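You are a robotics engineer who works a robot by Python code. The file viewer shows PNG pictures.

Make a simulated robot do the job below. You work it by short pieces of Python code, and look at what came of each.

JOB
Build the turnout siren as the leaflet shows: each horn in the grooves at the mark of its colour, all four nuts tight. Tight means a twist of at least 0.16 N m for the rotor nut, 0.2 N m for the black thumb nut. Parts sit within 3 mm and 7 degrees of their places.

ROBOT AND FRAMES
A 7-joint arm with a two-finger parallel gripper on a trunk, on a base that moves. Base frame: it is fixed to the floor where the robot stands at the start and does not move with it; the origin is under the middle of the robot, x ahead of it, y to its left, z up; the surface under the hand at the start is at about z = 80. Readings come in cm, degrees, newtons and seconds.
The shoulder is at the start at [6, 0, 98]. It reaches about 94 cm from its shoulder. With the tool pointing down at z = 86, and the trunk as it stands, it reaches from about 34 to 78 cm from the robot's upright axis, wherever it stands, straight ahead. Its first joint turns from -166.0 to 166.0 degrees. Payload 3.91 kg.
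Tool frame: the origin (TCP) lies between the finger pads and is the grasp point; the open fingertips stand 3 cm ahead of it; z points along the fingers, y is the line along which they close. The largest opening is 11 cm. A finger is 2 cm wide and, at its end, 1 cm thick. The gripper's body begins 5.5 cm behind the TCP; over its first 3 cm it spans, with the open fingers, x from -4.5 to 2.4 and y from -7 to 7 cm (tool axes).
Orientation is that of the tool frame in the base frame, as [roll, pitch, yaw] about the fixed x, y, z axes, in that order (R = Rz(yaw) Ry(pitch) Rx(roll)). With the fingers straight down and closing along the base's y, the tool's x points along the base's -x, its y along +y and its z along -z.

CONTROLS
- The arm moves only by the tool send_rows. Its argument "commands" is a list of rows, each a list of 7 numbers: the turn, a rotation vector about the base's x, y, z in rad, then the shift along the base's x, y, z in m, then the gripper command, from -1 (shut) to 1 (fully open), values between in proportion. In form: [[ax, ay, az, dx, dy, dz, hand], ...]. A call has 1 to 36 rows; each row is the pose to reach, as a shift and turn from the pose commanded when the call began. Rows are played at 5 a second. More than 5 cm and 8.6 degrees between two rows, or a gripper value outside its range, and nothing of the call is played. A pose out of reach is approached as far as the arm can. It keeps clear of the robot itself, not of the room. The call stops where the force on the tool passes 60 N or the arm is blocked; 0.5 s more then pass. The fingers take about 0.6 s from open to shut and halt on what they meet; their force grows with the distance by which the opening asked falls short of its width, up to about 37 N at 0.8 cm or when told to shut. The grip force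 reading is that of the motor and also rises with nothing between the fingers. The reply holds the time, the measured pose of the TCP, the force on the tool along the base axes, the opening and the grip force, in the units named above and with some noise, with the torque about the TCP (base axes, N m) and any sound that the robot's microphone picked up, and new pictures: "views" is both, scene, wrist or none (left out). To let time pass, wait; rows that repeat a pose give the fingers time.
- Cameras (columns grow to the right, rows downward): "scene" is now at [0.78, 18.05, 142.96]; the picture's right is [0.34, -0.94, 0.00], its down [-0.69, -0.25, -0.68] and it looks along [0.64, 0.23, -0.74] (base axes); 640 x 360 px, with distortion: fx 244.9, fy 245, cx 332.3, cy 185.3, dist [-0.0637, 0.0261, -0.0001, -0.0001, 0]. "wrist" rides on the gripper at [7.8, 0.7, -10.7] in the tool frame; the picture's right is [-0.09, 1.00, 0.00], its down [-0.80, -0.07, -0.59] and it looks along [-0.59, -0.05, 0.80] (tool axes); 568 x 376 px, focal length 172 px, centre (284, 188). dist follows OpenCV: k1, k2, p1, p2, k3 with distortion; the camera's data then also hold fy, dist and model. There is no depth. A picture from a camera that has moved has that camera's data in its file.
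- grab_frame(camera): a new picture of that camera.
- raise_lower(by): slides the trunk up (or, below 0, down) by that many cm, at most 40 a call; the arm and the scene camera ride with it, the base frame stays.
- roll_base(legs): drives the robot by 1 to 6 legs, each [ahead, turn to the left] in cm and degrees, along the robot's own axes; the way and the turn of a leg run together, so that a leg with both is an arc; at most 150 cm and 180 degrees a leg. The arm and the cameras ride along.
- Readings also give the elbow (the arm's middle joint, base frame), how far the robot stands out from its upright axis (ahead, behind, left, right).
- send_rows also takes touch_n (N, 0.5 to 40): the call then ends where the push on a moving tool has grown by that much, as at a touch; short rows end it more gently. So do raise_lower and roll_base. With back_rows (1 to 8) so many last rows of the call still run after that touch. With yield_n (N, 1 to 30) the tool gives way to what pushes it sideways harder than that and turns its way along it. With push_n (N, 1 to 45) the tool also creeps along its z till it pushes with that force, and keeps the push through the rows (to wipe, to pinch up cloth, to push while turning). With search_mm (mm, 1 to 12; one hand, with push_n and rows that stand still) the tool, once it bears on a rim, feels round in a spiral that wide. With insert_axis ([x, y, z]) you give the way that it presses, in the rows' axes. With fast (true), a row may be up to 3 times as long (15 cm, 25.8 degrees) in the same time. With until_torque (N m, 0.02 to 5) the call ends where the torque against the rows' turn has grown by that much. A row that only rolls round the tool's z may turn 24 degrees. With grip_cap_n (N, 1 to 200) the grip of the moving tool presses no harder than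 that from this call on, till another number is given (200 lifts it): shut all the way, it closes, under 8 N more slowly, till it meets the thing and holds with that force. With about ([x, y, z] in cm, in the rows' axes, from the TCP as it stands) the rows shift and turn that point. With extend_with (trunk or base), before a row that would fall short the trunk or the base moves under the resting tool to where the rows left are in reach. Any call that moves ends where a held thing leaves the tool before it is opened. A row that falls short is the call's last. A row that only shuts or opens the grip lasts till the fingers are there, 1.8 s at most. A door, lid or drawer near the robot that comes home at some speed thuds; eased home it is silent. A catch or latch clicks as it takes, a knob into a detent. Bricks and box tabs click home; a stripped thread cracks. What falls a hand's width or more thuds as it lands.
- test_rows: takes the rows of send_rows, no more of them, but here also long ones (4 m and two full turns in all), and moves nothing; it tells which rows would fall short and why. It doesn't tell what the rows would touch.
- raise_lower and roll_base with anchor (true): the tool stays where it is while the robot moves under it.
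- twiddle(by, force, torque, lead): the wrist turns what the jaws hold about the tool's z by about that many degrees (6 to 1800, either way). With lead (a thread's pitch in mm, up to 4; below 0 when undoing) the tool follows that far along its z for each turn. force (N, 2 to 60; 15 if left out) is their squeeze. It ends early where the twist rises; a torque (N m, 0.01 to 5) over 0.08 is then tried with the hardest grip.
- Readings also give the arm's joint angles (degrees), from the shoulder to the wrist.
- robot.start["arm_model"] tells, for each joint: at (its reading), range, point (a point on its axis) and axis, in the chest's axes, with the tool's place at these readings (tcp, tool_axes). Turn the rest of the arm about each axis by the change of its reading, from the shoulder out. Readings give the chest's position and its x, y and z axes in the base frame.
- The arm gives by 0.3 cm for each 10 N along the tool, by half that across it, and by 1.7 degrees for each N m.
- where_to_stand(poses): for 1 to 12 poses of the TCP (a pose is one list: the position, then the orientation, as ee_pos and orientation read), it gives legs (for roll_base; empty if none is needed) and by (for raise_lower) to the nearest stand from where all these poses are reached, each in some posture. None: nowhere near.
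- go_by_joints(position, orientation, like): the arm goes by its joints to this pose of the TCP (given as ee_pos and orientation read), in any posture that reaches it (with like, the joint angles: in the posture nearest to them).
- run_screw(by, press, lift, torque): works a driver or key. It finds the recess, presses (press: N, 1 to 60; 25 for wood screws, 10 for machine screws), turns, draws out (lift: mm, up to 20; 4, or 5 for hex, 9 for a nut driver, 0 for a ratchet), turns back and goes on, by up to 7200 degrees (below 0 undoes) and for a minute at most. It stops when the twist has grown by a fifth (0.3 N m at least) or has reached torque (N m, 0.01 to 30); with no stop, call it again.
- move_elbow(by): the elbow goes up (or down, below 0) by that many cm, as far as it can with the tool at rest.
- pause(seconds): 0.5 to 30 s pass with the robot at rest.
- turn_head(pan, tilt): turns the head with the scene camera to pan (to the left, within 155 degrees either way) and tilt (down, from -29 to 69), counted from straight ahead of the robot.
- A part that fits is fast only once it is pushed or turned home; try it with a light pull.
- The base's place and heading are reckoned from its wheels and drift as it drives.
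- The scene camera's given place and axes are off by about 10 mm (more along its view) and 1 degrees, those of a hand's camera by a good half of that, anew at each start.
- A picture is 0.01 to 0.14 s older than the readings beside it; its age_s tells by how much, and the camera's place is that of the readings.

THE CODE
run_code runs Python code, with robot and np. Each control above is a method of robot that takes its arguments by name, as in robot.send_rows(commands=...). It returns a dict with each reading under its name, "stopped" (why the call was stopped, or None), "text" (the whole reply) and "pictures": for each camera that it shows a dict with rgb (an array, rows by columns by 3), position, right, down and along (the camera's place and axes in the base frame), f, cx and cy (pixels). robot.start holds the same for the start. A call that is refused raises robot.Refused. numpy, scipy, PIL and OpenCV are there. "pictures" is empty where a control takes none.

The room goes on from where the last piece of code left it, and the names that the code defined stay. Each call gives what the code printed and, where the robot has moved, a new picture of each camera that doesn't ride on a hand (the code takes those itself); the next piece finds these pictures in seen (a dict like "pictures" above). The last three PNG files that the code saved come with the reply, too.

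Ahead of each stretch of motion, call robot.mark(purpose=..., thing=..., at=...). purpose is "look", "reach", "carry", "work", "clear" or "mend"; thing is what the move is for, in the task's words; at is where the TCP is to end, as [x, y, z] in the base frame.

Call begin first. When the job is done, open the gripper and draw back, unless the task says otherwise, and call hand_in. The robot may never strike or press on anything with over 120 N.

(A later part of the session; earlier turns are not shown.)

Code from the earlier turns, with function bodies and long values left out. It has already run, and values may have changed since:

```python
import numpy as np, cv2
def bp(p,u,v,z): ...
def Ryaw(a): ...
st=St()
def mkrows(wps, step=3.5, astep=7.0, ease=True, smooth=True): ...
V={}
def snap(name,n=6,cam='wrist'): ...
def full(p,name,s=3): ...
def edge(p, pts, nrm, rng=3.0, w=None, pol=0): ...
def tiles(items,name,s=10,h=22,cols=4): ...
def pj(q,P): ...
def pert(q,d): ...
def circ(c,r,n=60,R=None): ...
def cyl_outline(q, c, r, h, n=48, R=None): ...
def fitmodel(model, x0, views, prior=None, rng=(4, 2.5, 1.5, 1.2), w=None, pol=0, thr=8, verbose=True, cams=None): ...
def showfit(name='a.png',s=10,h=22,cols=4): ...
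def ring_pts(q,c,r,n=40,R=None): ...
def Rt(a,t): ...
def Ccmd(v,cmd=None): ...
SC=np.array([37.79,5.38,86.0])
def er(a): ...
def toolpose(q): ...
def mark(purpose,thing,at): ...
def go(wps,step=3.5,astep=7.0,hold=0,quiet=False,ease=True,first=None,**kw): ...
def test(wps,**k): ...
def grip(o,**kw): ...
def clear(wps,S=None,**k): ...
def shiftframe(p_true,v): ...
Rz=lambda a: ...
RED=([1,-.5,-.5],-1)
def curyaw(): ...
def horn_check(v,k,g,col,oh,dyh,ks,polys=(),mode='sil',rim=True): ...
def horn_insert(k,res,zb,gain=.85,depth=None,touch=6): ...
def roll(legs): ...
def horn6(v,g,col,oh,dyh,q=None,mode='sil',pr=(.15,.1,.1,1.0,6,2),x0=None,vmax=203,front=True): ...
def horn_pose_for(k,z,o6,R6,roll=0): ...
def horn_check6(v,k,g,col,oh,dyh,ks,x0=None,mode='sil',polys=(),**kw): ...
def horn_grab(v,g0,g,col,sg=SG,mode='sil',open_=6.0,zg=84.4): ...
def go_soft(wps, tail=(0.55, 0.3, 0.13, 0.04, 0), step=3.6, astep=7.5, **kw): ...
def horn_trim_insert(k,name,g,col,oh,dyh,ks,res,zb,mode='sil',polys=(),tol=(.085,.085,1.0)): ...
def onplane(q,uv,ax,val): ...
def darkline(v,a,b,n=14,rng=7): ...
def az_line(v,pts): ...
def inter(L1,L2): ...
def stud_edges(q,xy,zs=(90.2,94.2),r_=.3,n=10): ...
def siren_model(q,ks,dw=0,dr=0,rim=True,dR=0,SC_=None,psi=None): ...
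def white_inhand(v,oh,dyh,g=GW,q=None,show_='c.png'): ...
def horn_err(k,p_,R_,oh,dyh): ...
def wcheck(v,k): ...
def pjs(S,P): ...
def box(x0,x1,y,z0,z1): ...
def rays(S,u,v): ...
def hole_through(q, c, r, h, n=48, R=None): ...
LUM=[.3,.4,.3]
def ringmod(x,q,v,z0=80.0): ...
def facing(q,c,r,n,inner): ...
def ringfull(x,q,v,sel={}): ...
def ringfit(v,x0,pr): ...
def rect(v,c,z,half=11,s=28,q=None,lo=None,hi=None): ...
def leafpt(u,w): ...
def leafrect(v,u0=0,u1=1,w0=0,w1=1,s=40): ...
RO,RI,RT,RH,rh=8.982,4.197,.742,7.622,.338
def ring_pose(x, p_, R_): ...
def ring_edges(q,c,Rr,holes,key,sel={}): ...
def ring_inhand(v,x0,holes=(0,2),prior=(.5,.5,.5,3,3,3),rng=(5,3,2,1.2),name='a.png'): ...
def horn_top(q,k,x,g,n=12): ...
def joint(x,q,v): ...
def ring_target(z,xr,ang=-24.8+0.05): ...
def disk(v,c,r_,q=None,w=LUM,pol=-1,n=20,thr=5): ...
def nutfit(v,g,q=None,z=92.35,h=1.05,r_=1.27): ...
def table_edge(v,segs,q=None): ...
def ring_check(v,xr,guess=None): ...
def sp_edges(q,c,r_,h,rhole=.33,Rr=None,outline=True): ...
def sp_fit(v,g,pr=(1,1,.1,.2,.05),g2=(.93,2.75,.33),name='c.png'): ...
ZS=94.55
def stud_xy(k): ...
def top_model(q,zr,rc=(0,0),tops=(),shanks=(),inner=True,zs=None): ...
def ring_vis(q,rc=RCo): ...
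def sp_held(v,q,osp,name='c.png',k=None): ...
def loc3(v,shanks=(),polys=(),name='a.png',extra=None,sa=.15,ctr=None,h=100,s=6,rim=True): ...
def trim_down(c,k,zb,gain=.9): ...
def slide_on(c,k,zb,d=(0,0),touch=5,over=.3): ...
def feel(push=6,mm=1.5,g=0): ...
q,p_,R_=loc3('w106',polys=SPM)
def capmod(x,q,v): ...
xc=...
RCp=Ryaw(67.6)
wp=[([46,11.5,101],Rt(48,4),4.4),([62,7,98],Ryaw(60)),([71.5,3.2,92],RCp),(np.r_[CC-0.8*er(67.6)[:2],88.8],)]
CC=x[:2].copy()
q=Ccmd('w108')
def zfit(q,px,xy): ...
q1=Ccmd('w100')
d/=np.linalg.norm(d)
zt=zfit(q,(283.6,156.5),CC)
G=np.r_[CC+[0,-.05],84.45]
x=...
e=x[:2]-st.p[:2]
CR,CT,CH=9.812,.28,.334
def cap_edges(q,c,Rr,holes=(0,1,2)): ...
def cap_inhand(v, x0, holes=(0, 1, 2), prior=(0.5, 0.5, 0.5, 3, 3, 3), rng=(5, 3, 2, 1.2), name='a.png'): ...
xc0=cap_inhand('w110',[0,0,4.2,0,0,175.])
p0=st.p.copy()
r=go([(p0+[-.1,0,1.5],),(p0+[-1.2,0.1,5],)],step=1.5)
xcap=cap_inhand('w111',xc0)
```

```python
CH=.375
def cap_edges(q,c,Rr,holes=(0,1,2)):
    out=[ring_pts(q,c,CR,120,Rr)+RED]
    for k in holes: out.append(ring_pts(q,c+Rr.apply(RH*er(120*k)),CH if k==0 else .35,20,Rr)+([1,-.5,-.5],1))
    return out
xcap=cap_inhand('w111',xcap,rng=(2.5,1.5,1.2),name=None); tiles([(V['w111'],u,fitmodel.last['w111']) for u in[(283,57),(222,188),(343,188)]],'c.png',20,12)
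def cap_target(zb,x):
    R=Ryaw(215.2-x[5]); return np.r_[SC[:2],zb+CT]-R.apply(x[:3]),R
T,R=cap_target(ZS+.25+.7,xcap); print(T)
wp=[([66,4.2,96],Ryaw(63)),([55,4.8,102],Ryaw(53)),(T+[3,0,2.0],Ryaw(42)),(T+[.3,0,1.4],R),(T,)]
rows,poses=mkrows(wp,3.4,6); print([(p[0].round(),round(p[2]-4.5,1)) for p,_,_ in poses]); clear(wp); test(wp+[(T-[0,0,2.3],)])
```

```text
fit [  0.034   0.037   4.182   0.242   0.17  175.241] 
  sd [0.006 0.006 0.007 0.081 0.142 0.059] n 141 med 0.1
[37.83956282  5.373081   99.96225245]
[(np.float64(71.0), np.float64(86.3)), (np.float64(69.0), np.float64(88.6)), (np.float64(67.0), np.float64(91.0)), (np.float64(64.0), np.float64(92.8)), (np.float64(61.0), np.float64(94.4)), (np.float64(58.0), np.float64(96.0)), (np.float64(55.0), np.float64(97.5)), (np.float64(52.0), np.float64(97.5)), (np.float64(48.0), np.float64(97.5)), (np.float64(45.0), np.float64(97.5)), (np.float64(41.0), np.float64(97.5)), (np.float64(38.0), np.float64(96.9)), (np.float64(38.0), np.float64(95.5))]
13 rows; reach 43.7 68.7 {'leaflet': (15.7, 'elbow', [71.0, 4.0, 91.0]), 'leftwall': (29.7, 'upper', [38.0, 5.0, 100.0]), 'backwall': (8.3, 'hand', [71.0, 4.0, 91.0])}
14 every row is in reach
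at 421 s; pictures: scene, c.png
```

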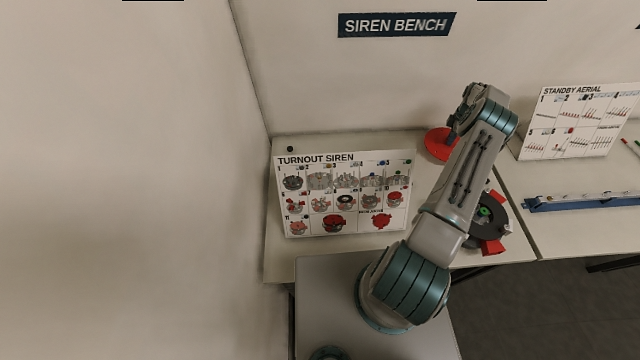

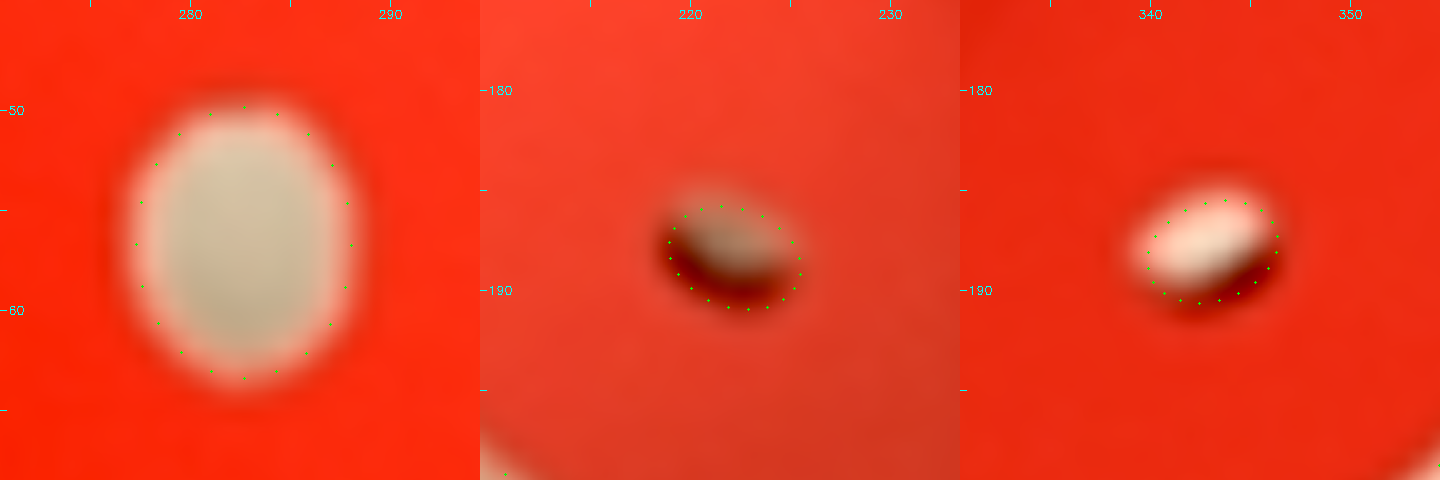

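```python
r=go_soft(wp,step=3.4,astep=6); print(r['elbow'])
snap('w112',n=8); full(V['w112'],'b.png'); x2=cap_inhand('w112',xcap,holes=(),rng=(2.5,1.5,1.2),name=None)
def cap_view(v,x,name='c.png'):
    q=Ccmd(v); c,Rr=ring_pose(x,*toolpose(q)); it=[]
    for k in range(3):
        h=c+Rr.apply(RH*er(120*k)); it.append((V[v],pj(q,h)[0],np.vstack([pj(q,circ(h,.39,24)),pj(q,circ(np.r_[h[:2],ZS+.25],.215,12))])))
    tiles(it,name,20,13); return c,Rr
print(cap_view('w112',xcap)[0])
```

```text
t 424.6 stop: None | pos [38.03, 6.29, 99.91] ori [179.8, 0.1, -139.8] F [0.2, -0.8, -1.0] T [0.0, 0.03, 0.01] open 2.1 ff 37.4 q [64.4, 28.8, 6.4, 118.9, -5.8, 32.8, -91.6]
    ["joints allow a turn about the tool's z of: [330.0, -130.0]"]
    cmd [37.84  5.37 99.96] err [ 0.06 -0.07 -0.05] [ 0.22  0.05 -0.16] chest [8.07, 42.4, 116.37]
[24.43, 23.71, 147.99]
fit [  0.026   0.029   4.186   0.034   0.253 175.25 ] 
  sd [0.008 0.012 0.008 0.132 0.193 3.   ] n 76 med 0.06
[37.79  5.38 95.78]
at 425 s; pictures: scene, b.png, c.png
```

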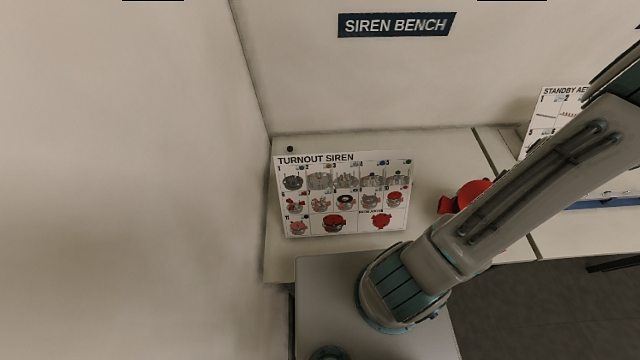

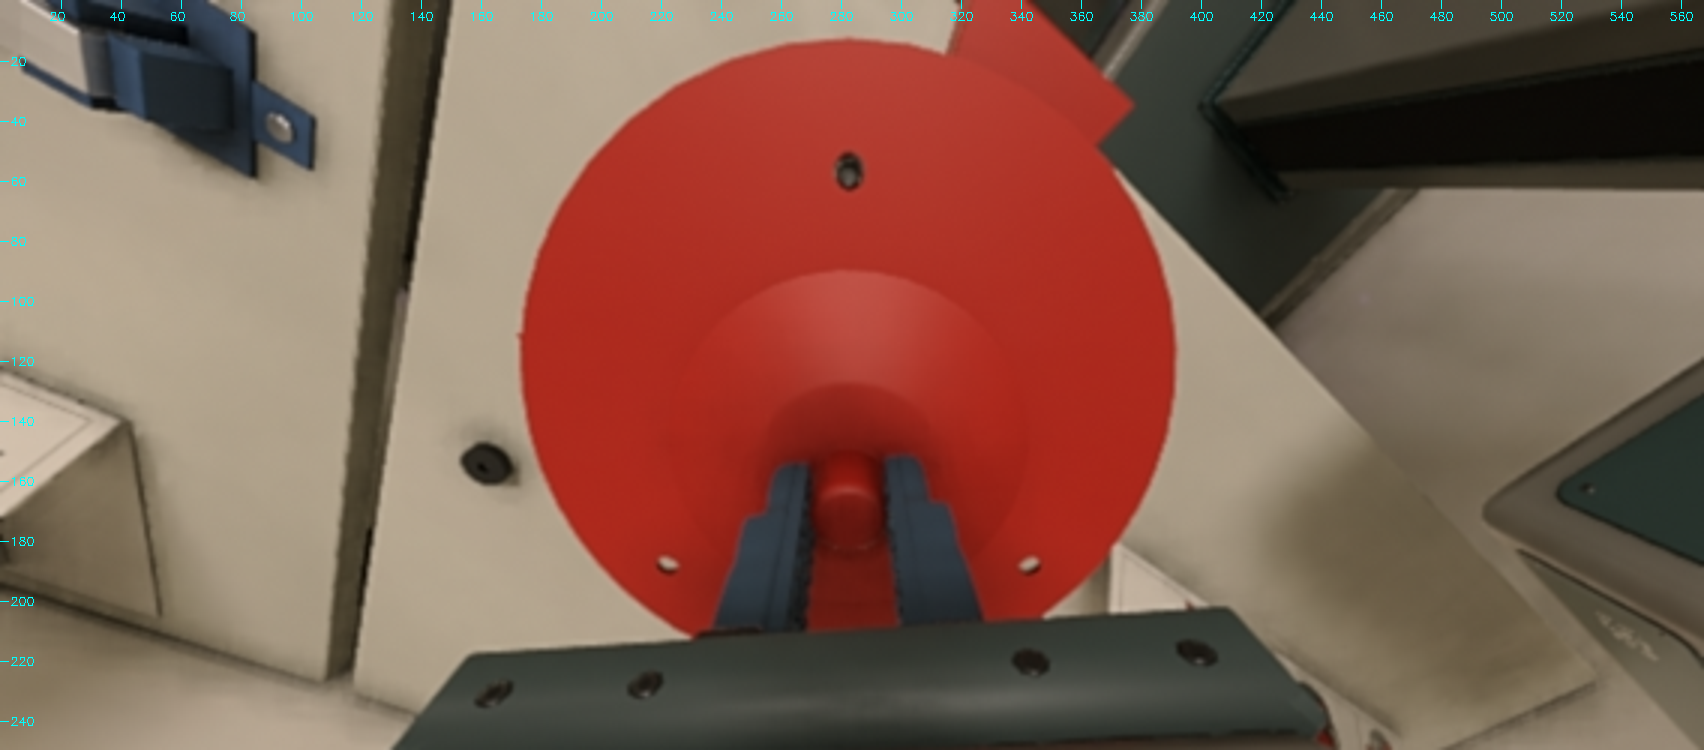

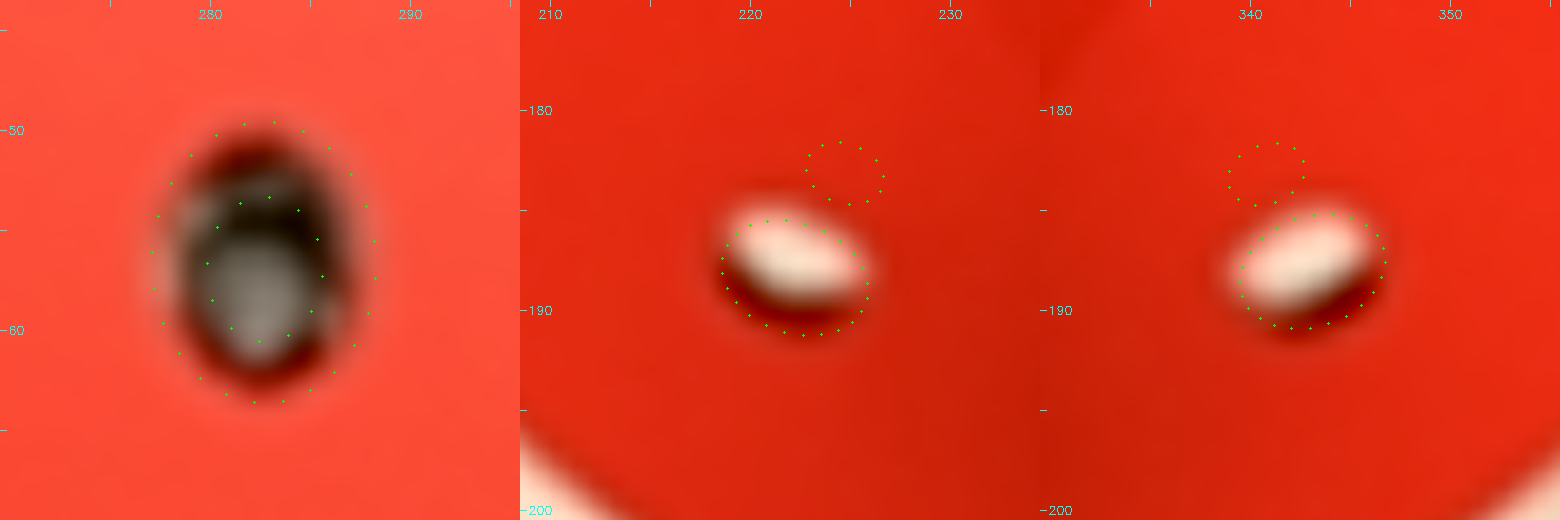

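```python
table_edge('w112',[((378,63),(522,220))]); table_edge('w107',[((349,3),(500,197))])
q=Ccmd('w112'); c,Rr=ring_pose(xcap,*toolpose(q)); h=c+Rr.apply(RH*er(0)); e=bp(q,282.3,58.8,ZS+.25)[:2]-h[:2]; print(e)
p1=st.p+np.r_[e*.95,-.4]
r=go([(p1+[0,0,.2],),(p1,)],step=.25,ease=False,quiet=True)
snap('w113',n=8); cap_view('w113',xcap); table_edge('w113',[((378,63),(522,220))])
```

```text
w112 x at y=5: 24.150  dir 1.67  span 13..35  med 0.008
w107 x at y=5: 24.156  dir 1.68  span 13..71  med 0.010
[0.1061729  0.03454285]
w113 x at y=5: 24.191  dir 1.85  span 12..17  med 0.002
at 425 s; pictures: scene, c.png
```

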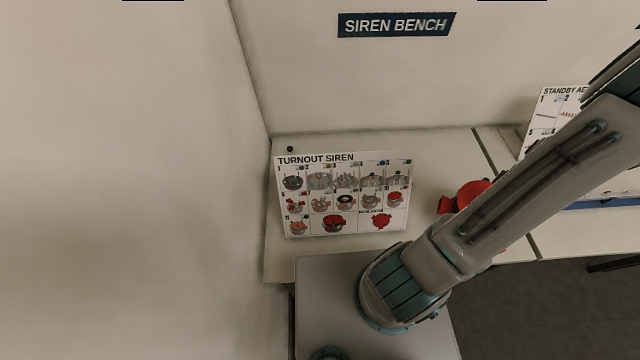

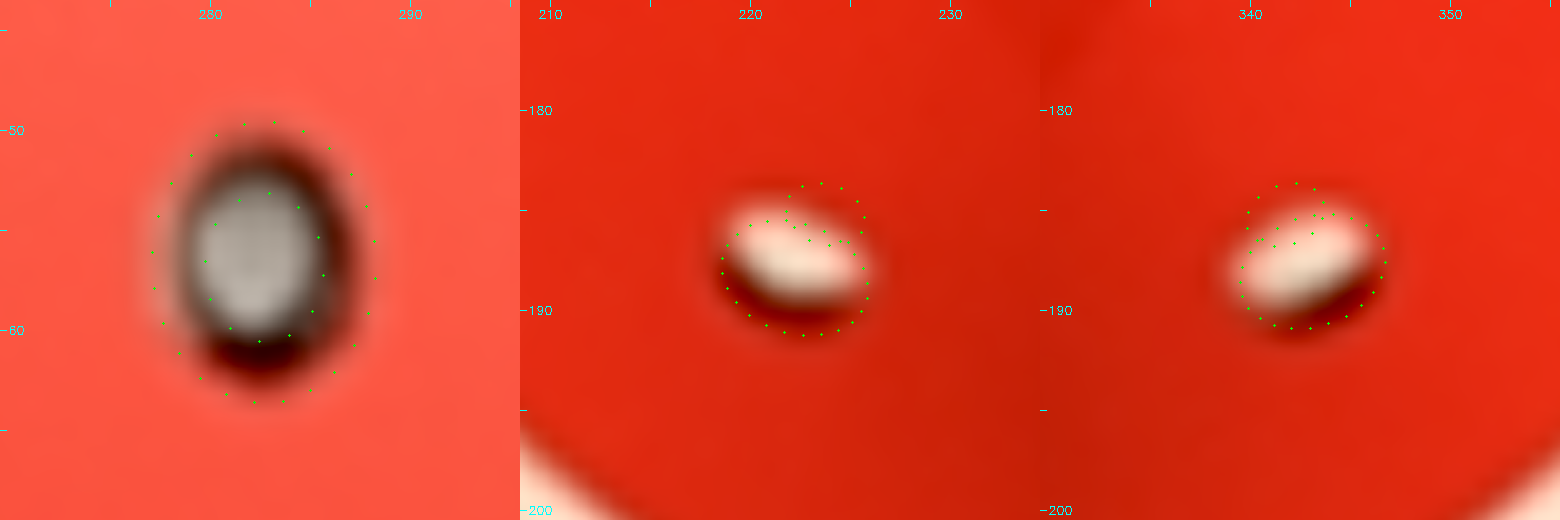

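```python
d=0.03*er(-50)-0.015*er(40)
r=go([(st.p+d+[0,0,-.12],),(st.p+d+[0,0,-1.95],)],step=.125,ease=False,touch_n=4)
snap('w114',n=8); full(V['w114'],'b.png'); c,Rr=cap_view('w114',xcap); print(c); x2=cap_inhand('w114',xcap,holes=(),rng=(2.5,1.5,1.2),name=None)
```

```text
t 429.0 stop: stopped in row 16: the force on the tool changed by as much as was asked; the commanded pose now lies on the row's line, as far along as the tool got | pos [38.18, 6.29, 98.09] ori [-180.0, 0.0, -139.6] F [-0.1, 0.6, -1.5] T [0.05, 0.0, 0.0] open 2.1 ff 36.3 q [64.2, 31.1, 6.1, 119.1, -6.2, 30.0, -91.3]
    ["joints allow a turn about the tool's z of: [330.0, -130.0]", "stopped in row 16: the force on the tool changed by as much as was asked; the commanded pose now lies on the row's line, as far along as the tool got"]
    cmd [37.95  5.37 98.09] err [ 0.1  -0.07  0.  ] [-0.   -0.    0.04] chest [8.06, 42.41, 116.36]
[37.89865722  5.38019256 93.90643359]
fit [  0.016   0.03    4.187   0.132  -0.159 175.246] 
  sd [0.009 0.011 0.008 0.126 0.196 3.   ] n 73 med 0.06
at 429 s; pictures: scene, b.png, c.png
```

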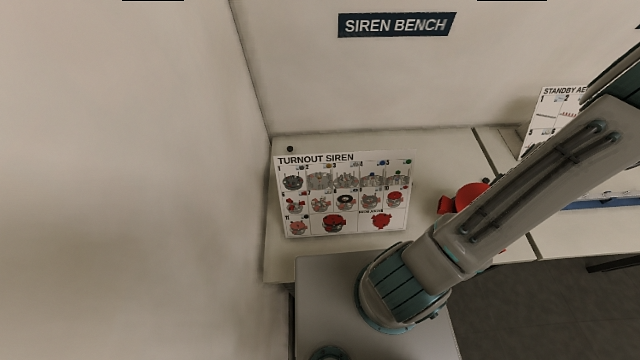

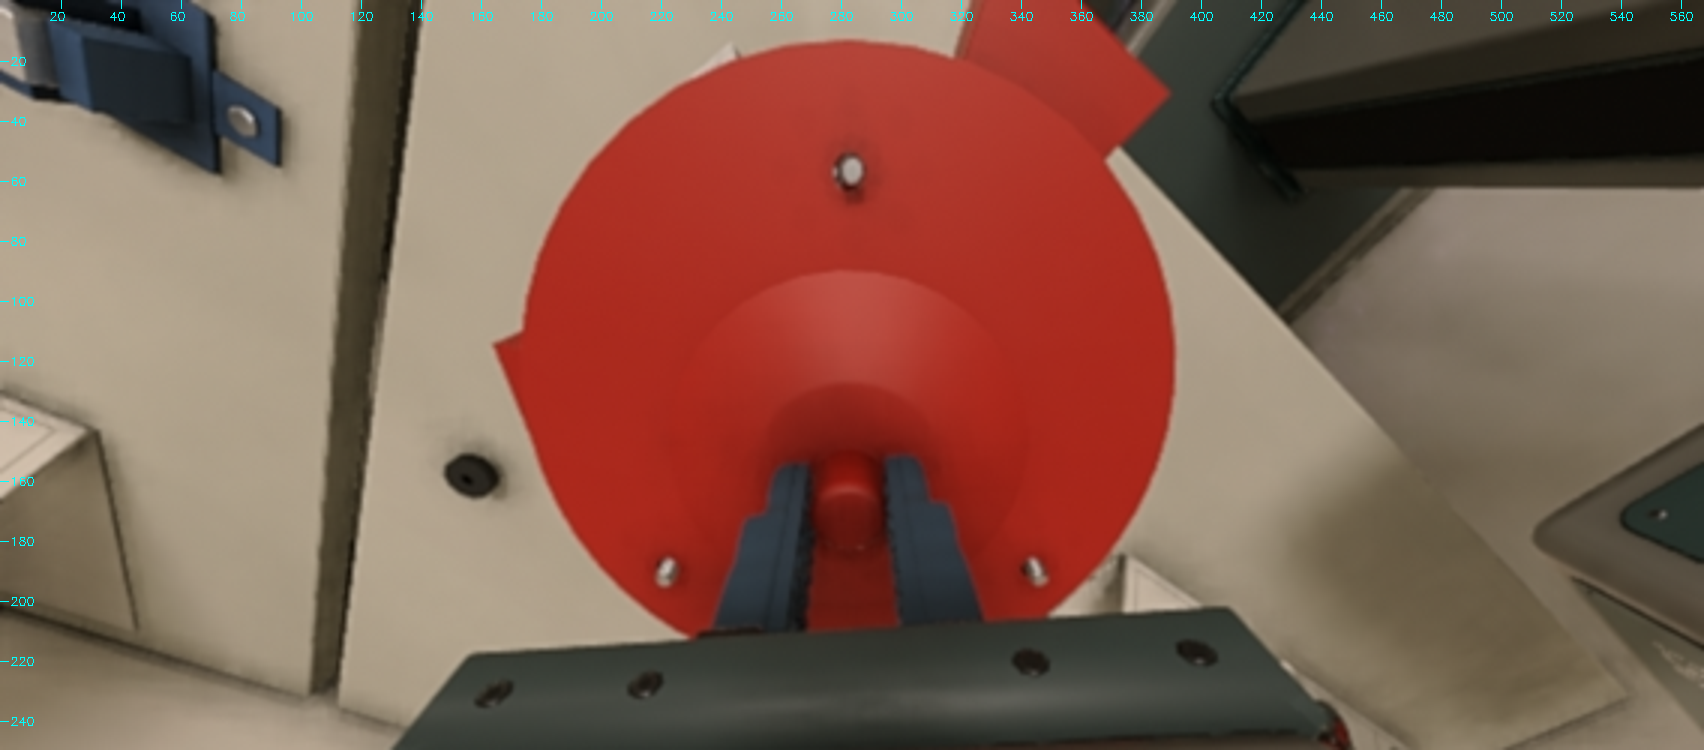

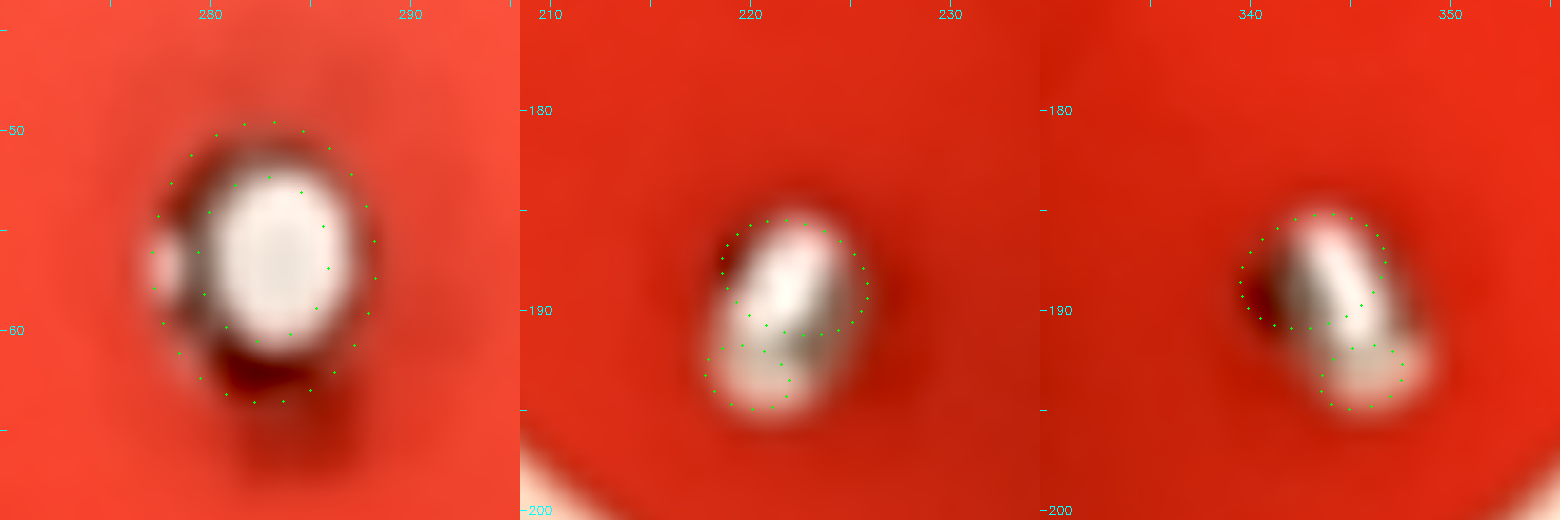

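```python
q=Ccmd('w111'); c,Rr=ring_pose(xcap,*toolpose(q)); 
P=bp(q,283,89.5,c[2]); print('dome outer r',np.linalg.norm(P[:2]-c[:2]))
for hh in(.7,.8,.9,1.0): print(hh,'inner r near',np.linalg.norm(bp(q,283,127,c[2]+hh)[:2]-c[:2]).round(2),'side',np.linalg.norm(bp(q,255.5,152,c[2]+hh)[:2]-c[:2]).round(2))
it=[]
for v,P in[('w93',(56.7,-9.35)),('w73',(56.25,22.85)),('w74',(76.3,70.3)),('w76',(76.3,70.3)),('w108',(56.25,22.85)),('w55',(56.25,22.85)),('w64',(56.7,-9.35)),('w78',(56.7,-9.35))]:
    it.append((V[v],pj(Ccmd(v),[*P,80.6])[0],[]))
tiles(it,'a.png',8,26,4)
```

```text
dome outer r 5.624576858204687
0.7 inner r near 3.0 side 2.58
0.8 inner r near 3.03 side 2.58
0.9 inner r near 3.06 side 2.58
1.0 inner r near 3.1 side 2.58
at 429 s; pictures: a.png
```

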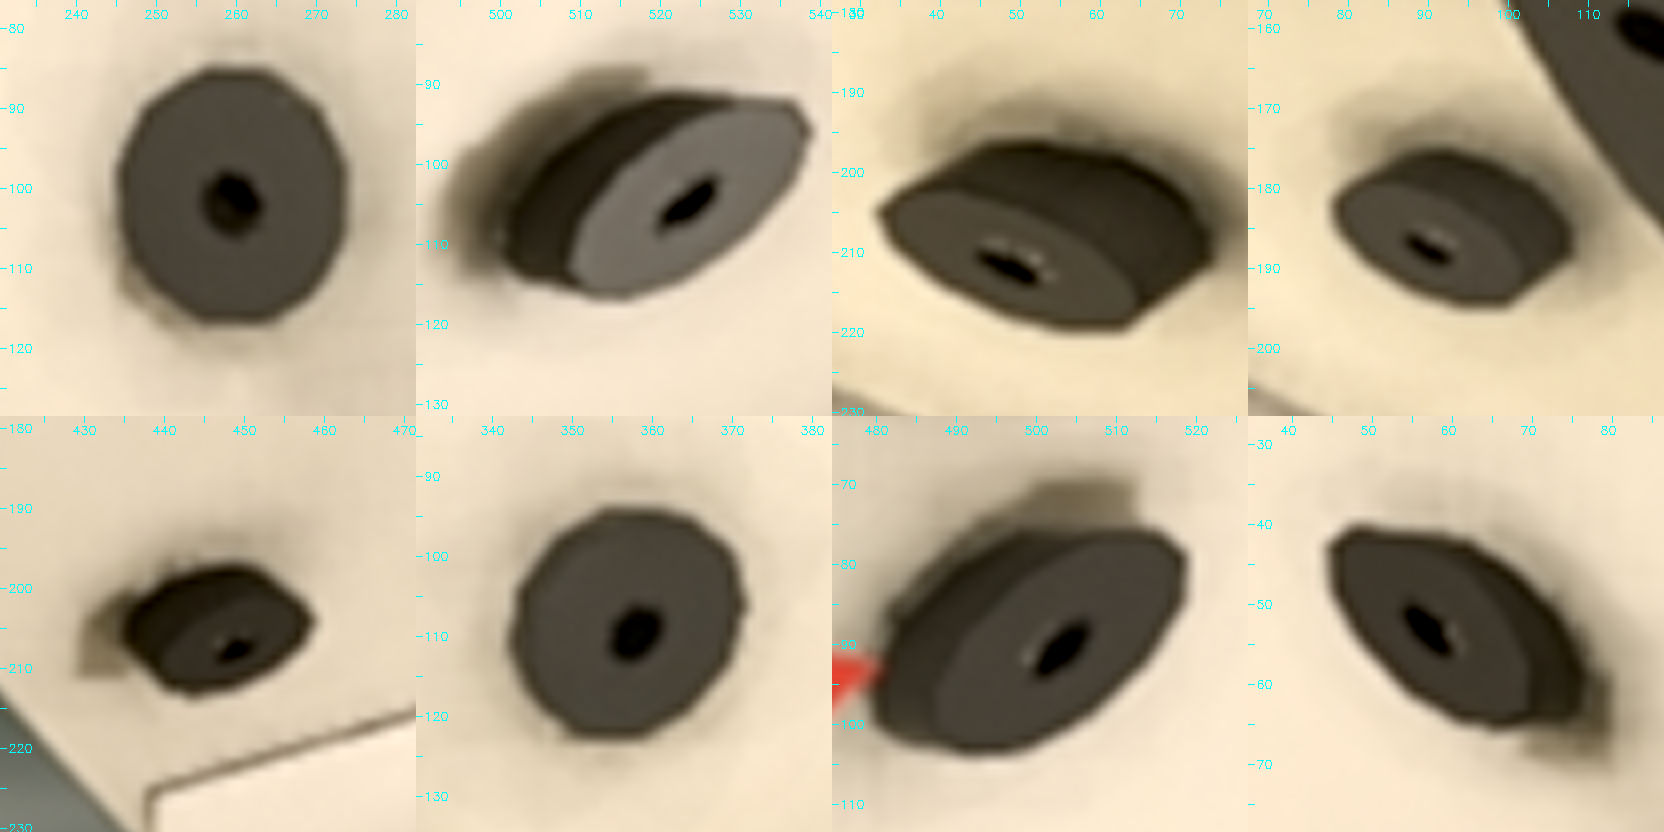

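```python
def gon(c,r_,ph,n=12,R=None):
    t=np.radians(ph+360/n*np.arange(n)); P=np.c_[r_*np.cos(t),r_*np.sin(t),0*t]; return np.array(c)+(P if R is None else R.apply(P))
def gon_outline(q,c,r_,h,ph,n=64):
    A=pj(q,np.vstack([gon(c,r_,ph),gon(np.array(c)+[0,0,h],r_,ph)])); H=A[cv2.convexHull(A.astype(np.float32),returnPoints=False)[:,0]]; m=A.mean(0)
    t=np.linspace(0,2*np.pi,n,endpoint=False); D=np.c_[np.cos(t),np.sin(t)]; E=np.roll(H,-1,0)-H; Nn=np.c_[E[:,1],-E[:,0]]; Nn/=np.linalg.norm(Nn,axis=1)[:,None]; Nn*=np.sign(((H-m)*Nn).sum(1))[:,None]
    d=((H-m)*Nn).sum(1); s=D@Nn.T; T=np.where(s>1e-6,d/np.maximum(s,1e-6),1e9); k=T.argmin(1); return m+D*T.min(1)[:,None],Nn[k]
def nutmod(x,q,v):
    return [gon_outline(q,[x[0],x[1],x[2]],x[3],x[4],x[5])+(LUM,1),ring_pts(q,[x[0],x[1],x[2]+x[4]-.05],x[6],20)+(LUM,1)]
def nut_multi(vs,g,name):
    for v in vs: V[v]['mask']=np.zeros((376,568),np.uint8)
    best=None
    x=fitmodel(lambda x,q,v:[cyl_outline(q,[x[0],x[1],x[2]],x[3],x[4])+(LUM,1),ring_pts(q,[x[0],x[1],x[2]+x[4]-.05],x[5],20)+(LUM,1)],[*g,80.3,1.3,.8,.3],vs,prior=[2,2,1,.3,.5,.1],cams={v:Ccmd(v) for v in vs},rng=(6,4,2,1.2),thr=3); showfit(name,9,24); return x
x=nut_multi(['w73','w74','w76','w66'],(75.9,69.9),'a.png')
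x=nut_multi(['w93','w99','w95'],(56.8,-9.5),'b.png')
```

```text
fit [75.971 70.014 80.353  1.195  1.172  0.264] 
  sd [0.008 0.02  0.021 0.011 0.024 0.011] n 193 med 0.3
fit [56.418 -9.33  80.151  1.332  0.724  0.334] 
  sd [0.009 0.005 0.041 0.006 0.052 0.007] n 149 med 0.15
at 429 s; pictures: a.png, b.png
```

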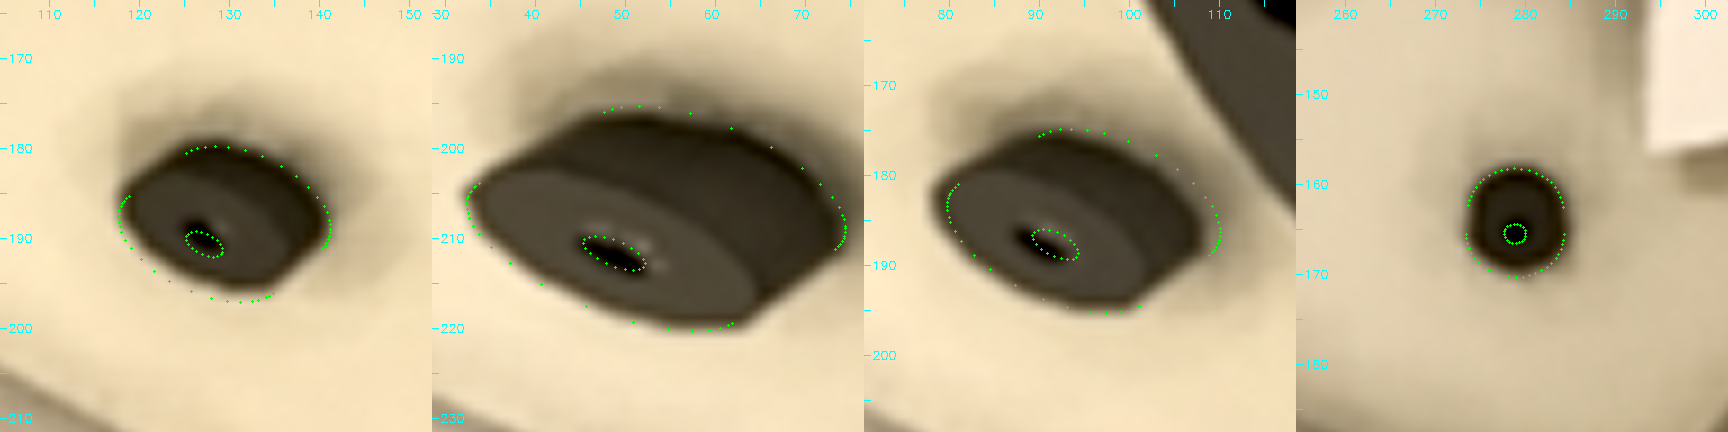

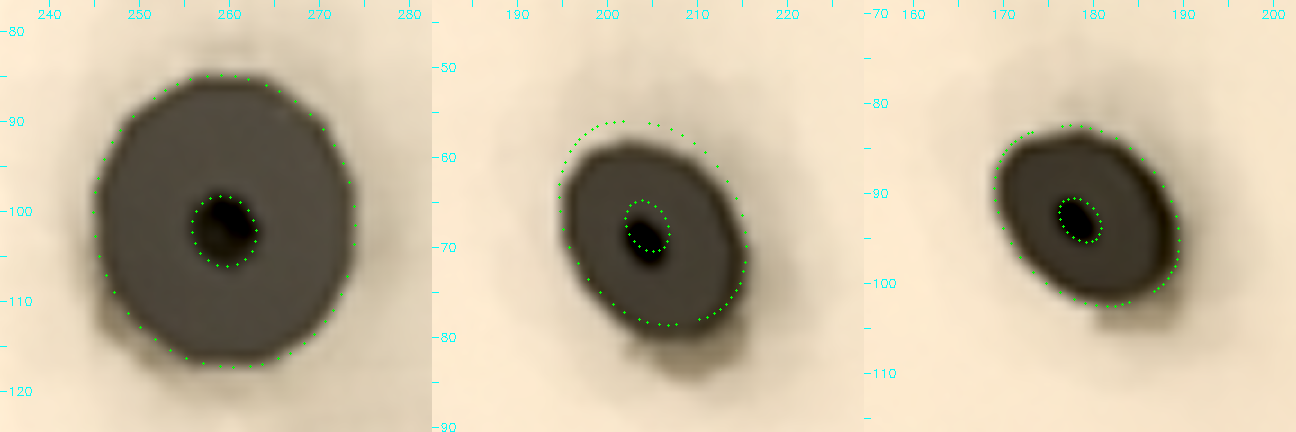

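```python
p0=st.p.copy(); N2=np.array([56.55,-9.35])
mark('clear','cap',p0+[0,0,3.5])
r=go([(p0,None,3.3)],quiet=True)
r=go([(p0+[0,0,3.6],None,3.6)],step=2.0,quiet=True); snap('w115',n=8)
mark('reach','black thumb nut',np.r_[N2,83.45])
wp=[([45,-1,101.5],None,4.2),([53,-7.5,98],),([56.3,-9.3,92],),(np.r_[N2,87.2],)]
r=go(wp,step=3.4); print(r['elbow'])
snap('w116'); full(V['w115'],'a.png'); full(V['w116'],'b.png')
def nut_table(v,g,name='c.png',pr=(1,1,.001,.1,.2,8,.05),g2=(1.31,1.05),ph=None):
    V[v]['mask']=np.zeros((376,568),np.uint8); q=Ccmd(v); best=None
    x=fitmodel(lambda x,q,v:[cyl_outline(q,[x[0],x[1],80.],x[2],g2[1])+(LUM,1)],[g[0],g[1],g2[0]],[v],prior=[1,1,.1],cams={v:q},rng=(5,3,1.5),thr=4,verbose=False)
    for p in([0,10,20] if ph is None else [ph]):
        y=fitmodel(nutmod,[x[0],x[1],80.,g2[0],g2[1],p,.31],[v],prior=list(pr),cams={v:q},rng=(2,1.2,1.0),thr=4,verbose=False)
        P,N=nutmod(y,q,v)[0][:2]; o,gg=edge(V[v],P,N,1.0,LUM,1); s=np.mean(np.minimum(np.abs(o),.6)[gg>4])
        if best is None or s<best[0]: best=(s,y,fitmodel.last)
    fitmodel.last=best[2]; showfit(name,16,24); print(v,best[1].round(3),'res',round(best[0],3)); return best[1]
x=nut_table('w116',N2)
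```

```text
t 433.4 stop: None | pos [56.97, -8.39, 86.93] ori [-179.9, 0.0, -139.6] F [-0.7, -0.2, 0.2] T [0.01, -0.02, 0.02] open 4.19 ff 0.0 q [55.3, 69.2, 5.9, 59.6, -6.9, 51.4, -86.7]
    ["joints allow a turn about the tool's z of: [290.0, -100.0]"]
    cmd [56.55 -9.35 87.2 ] err [ 0.19 -0.16 -0.27] [-0.08 -0.06  0.04] chest [8.05, 42.41, 116.37]
[36.88, 13.32, 126.2]
w116 [56.493 -9.049 80.     1.347  1.027 -8.268  0.325] res 0.068
at 433 s; pictures: scene, a.png, b.png, c.png
```

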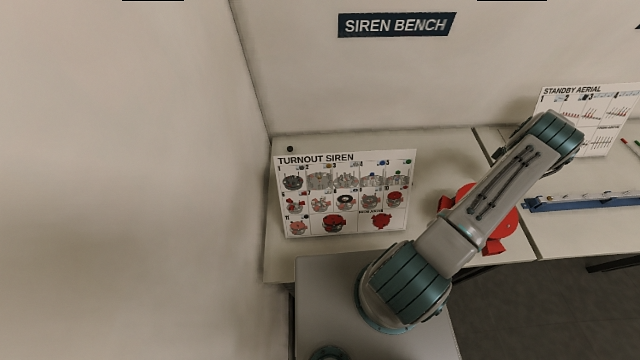

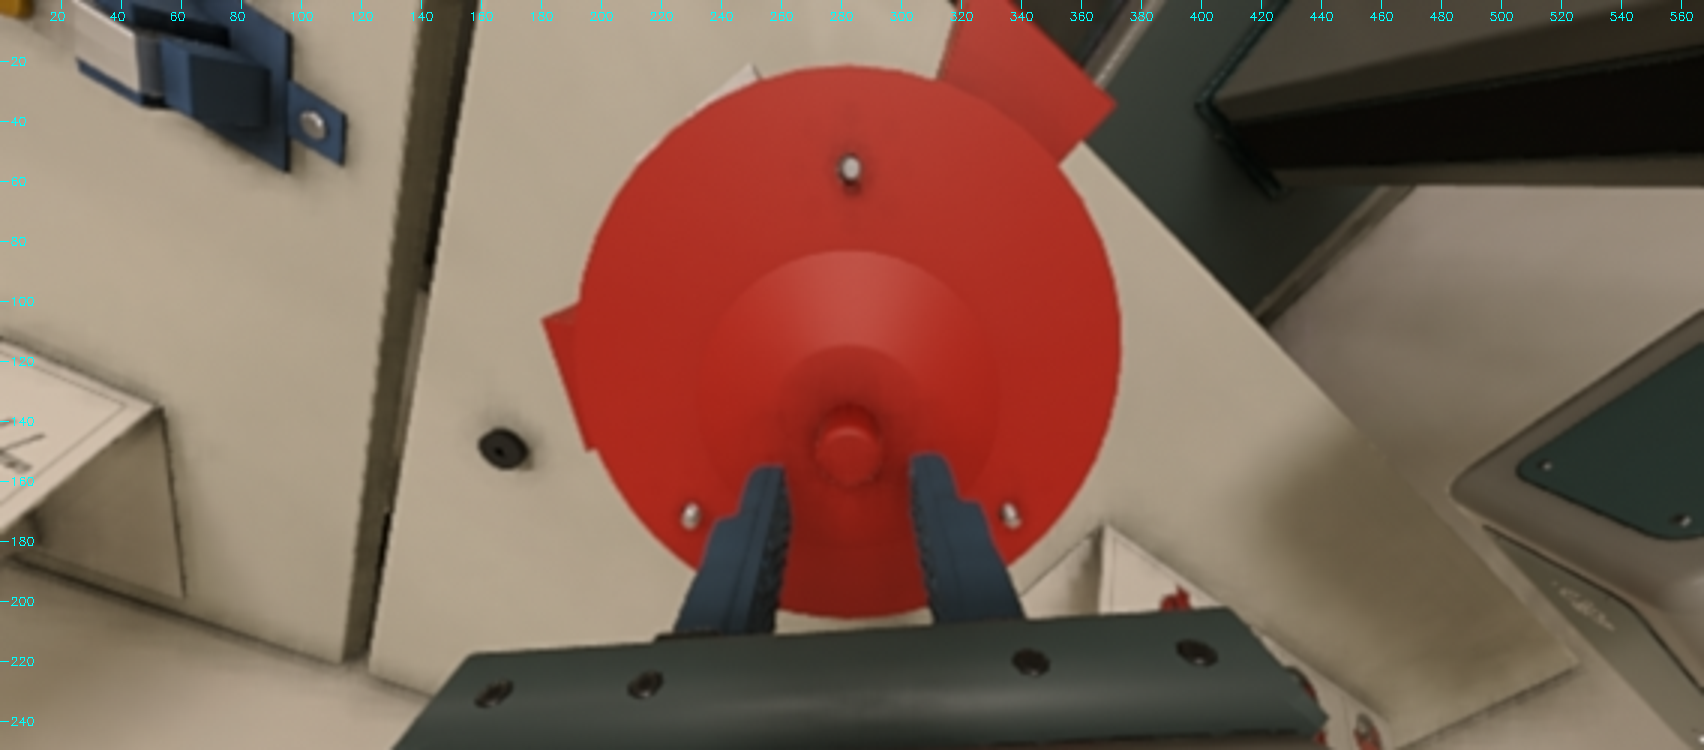

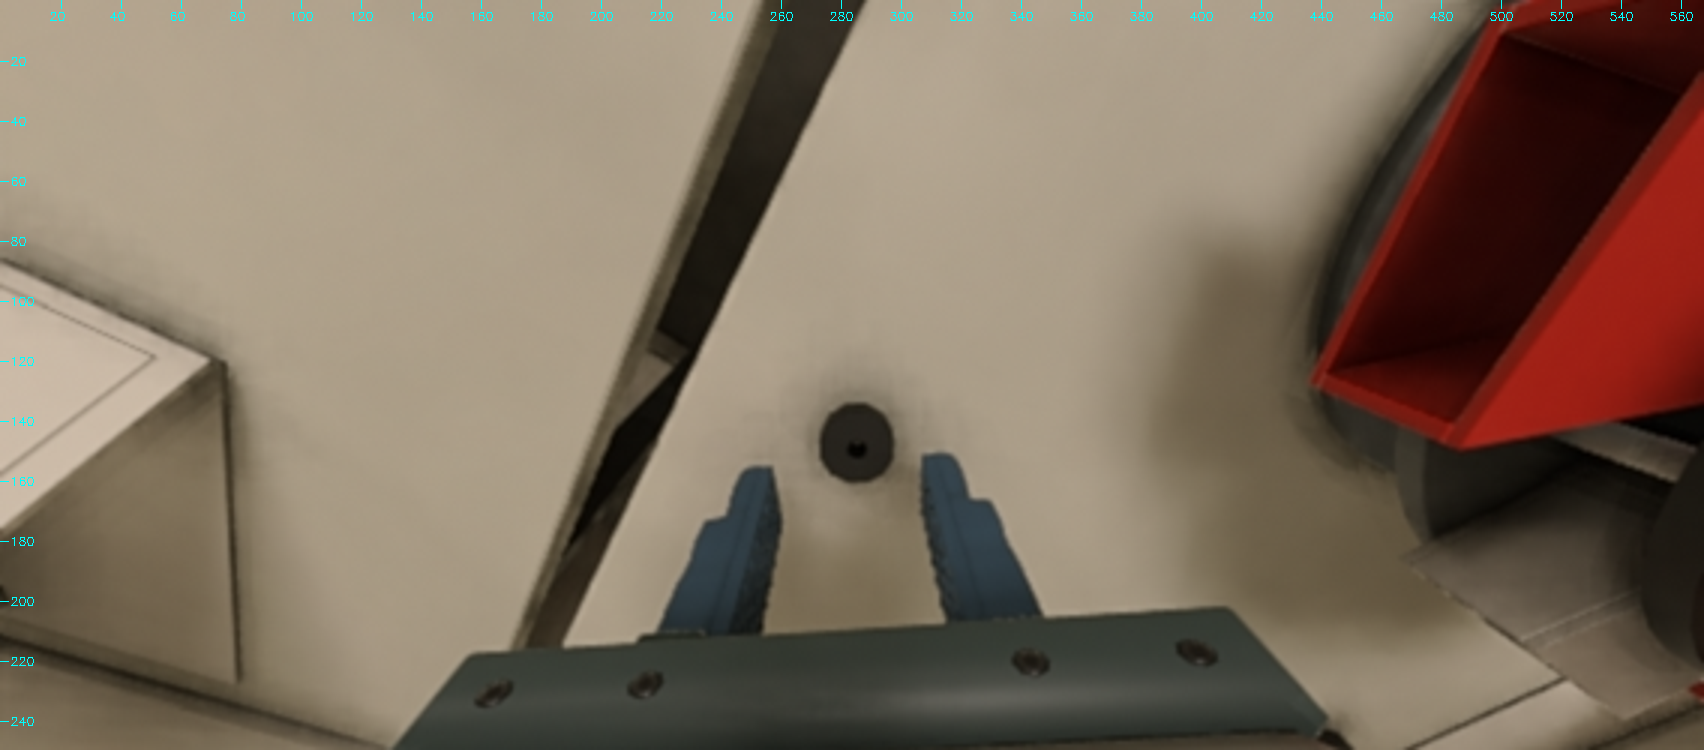

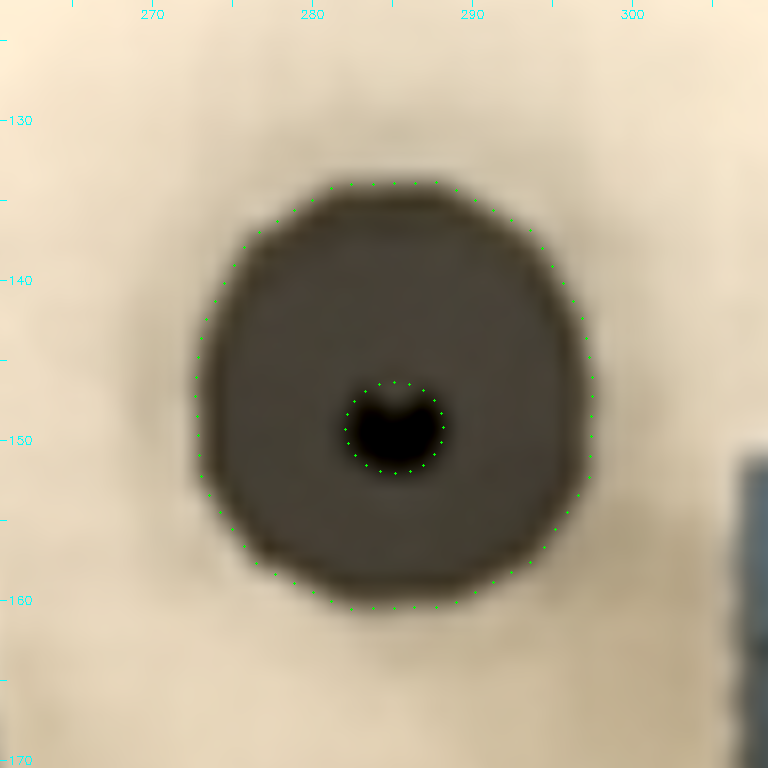

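```python
NR,NH=1.33,1.04
def nut_heading(ph,near): a=ph+15; return a+30*np.round((near-a)/30)
hd=nut_heading(x[5],curyaw()); G=np.r_[x[:2]-0.1*er(40)[:2],83.6]; print(hd,G)
r=go([(G+[0,0,1.8],Ryaw(hd),3.7),(G,)],step=.8,touch_n=4)
assert not r['stopped']
snap('w117'); x2=nut_table('w117',x[:2],ph=x[5]); print('off',(x2[:2]-st.p[:2]).round(3))
# height from two views: free z with shared size
V['w117']['mask']=np.zeros((376,568),np.uint8)
y=fitmodel(nutmod,[*x2[:2],80.,NR,NH,x2[5],.32],['w116','w117'],prior=[1,1,.5,.1,.2,5,.05],cams={v:Ccmd(v) for v in['w116','w117']},rng=(2,1.2,1.0),thr=4)
```

```text
36.73240151694388 [56.41618091 -9.11298826 83.6       ]
t 435.4 stop: None | pos [56.73, -8.02, 83.67] ori [-180.0, 0.2, -142.8] F [-0.6, -0.4, -0.8] T [0.02, 0.01, 0.0] open 3.69 ff 0.1 q [55.0, 72.6, 5.2, 58.8, -6.3, 48.8, -83.8]
    ["joints allow a turn about the tool's z of: [280.0, -100.0]"]
    cmd [56.42 -9.11 83.6 ] err [ 0.09 -0.03  0.07] [ 0.12 -0.16  0.07] chest [8.06, 42.4, 116.37]
w117 [56.626 -9.112 80.     1.365  1.018 -7.148  0.329] res 0.108
off [0.209 0.001]
fit [56.161 -9.355 81.015  1.268  0.951 -8.568  0.302] 
  sd [0.033 0.023 0.09  0.01  0.043 1.325 0.009] n 160 med 0.26
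at 435 s; pictures: scene, c.png
```

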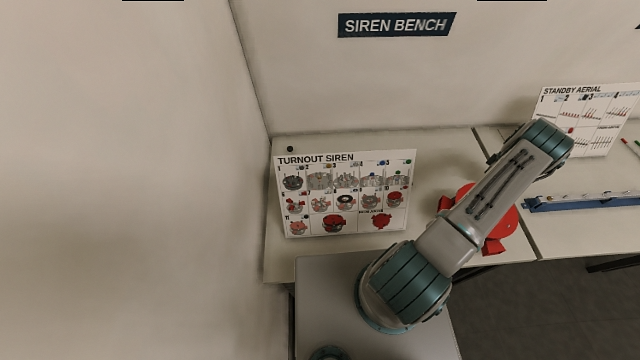

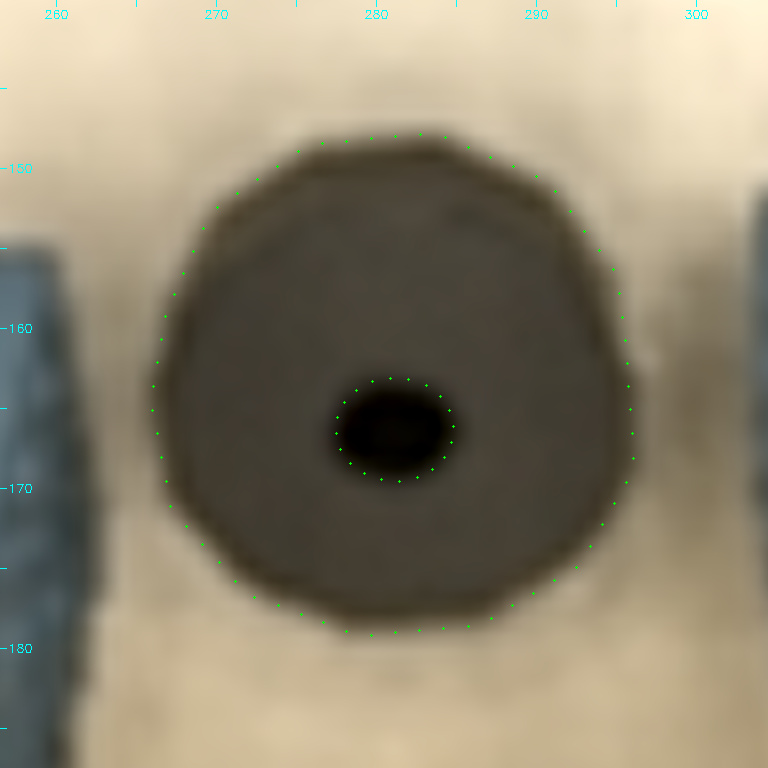

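```python
cams={}
for v in['w66','w67','w73','w74']:
    V[v]['mask']=None
    y=fitmodel(lambda x,q,v:ringfull([69.52,53.92,8.982,4.197,.742,46.4,7.622,.33],pert(q,x),v),np.zeros(6),[v],prior=[.2,.2,.4,.5,.5,.5],cams={v:Ccmd(v)},rng=(5,3,2,1.2),thr=3,verbose=False); cams[v]=pert(Ccmd(v),y); print(v,y.round(2))
vs=['w66','w73','w74']
for v in vs: V[v]['mask']=np.zeros((376,568),np.uint8)
y=fitmodel(lambda x,q,v:[cyl_outline(q,[x[0],x[1],x[2]],x[3],x[4])+(LUM,1),ring_pts(q,[x[0],x[1],x[2]+x[4]-.05],x[5],20)+(LUM,1)],[76,70,80.2,1.27,1.0,.3],vs,prior=[2,2,1,.3,.5,.1],cams=cams,rng=(6,4,2,1.2),thr=3); showfit('a.png',9,24)
vs=['w73','w74']
for v in ['w74']:
    print(pj(cams[v],[56.2,22.9,81]))
# green nut for comparison, on the table and on the shaft
tiles([(V['w117'],(283,163),[]),(V['w73'],(518,103),[]),(V['w76'],(545,88),[])],'b.png',9,30)
```

```text
w66 [-0.11 -0.06  0.17  0.03  0.1   0.02]
w67 [ 0.08 -0.18  0.54 -0.19 -0.23  0.17]
w73 [-0.1   0.14 -0.03 -0.1   0.03  0.19]
w74 [-0.07  0.04  0.01  0.    0.01 -0.03]
fit [75.952 70.131 80.323  1.236  1.099  0.263] 
  sd [0.006 0.015 0.017 0.008 0.018 0.009] n 199 med 0.14
[[686.06152233  83.71838967]]
at 435 s; pictures: a.png, b.png
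```

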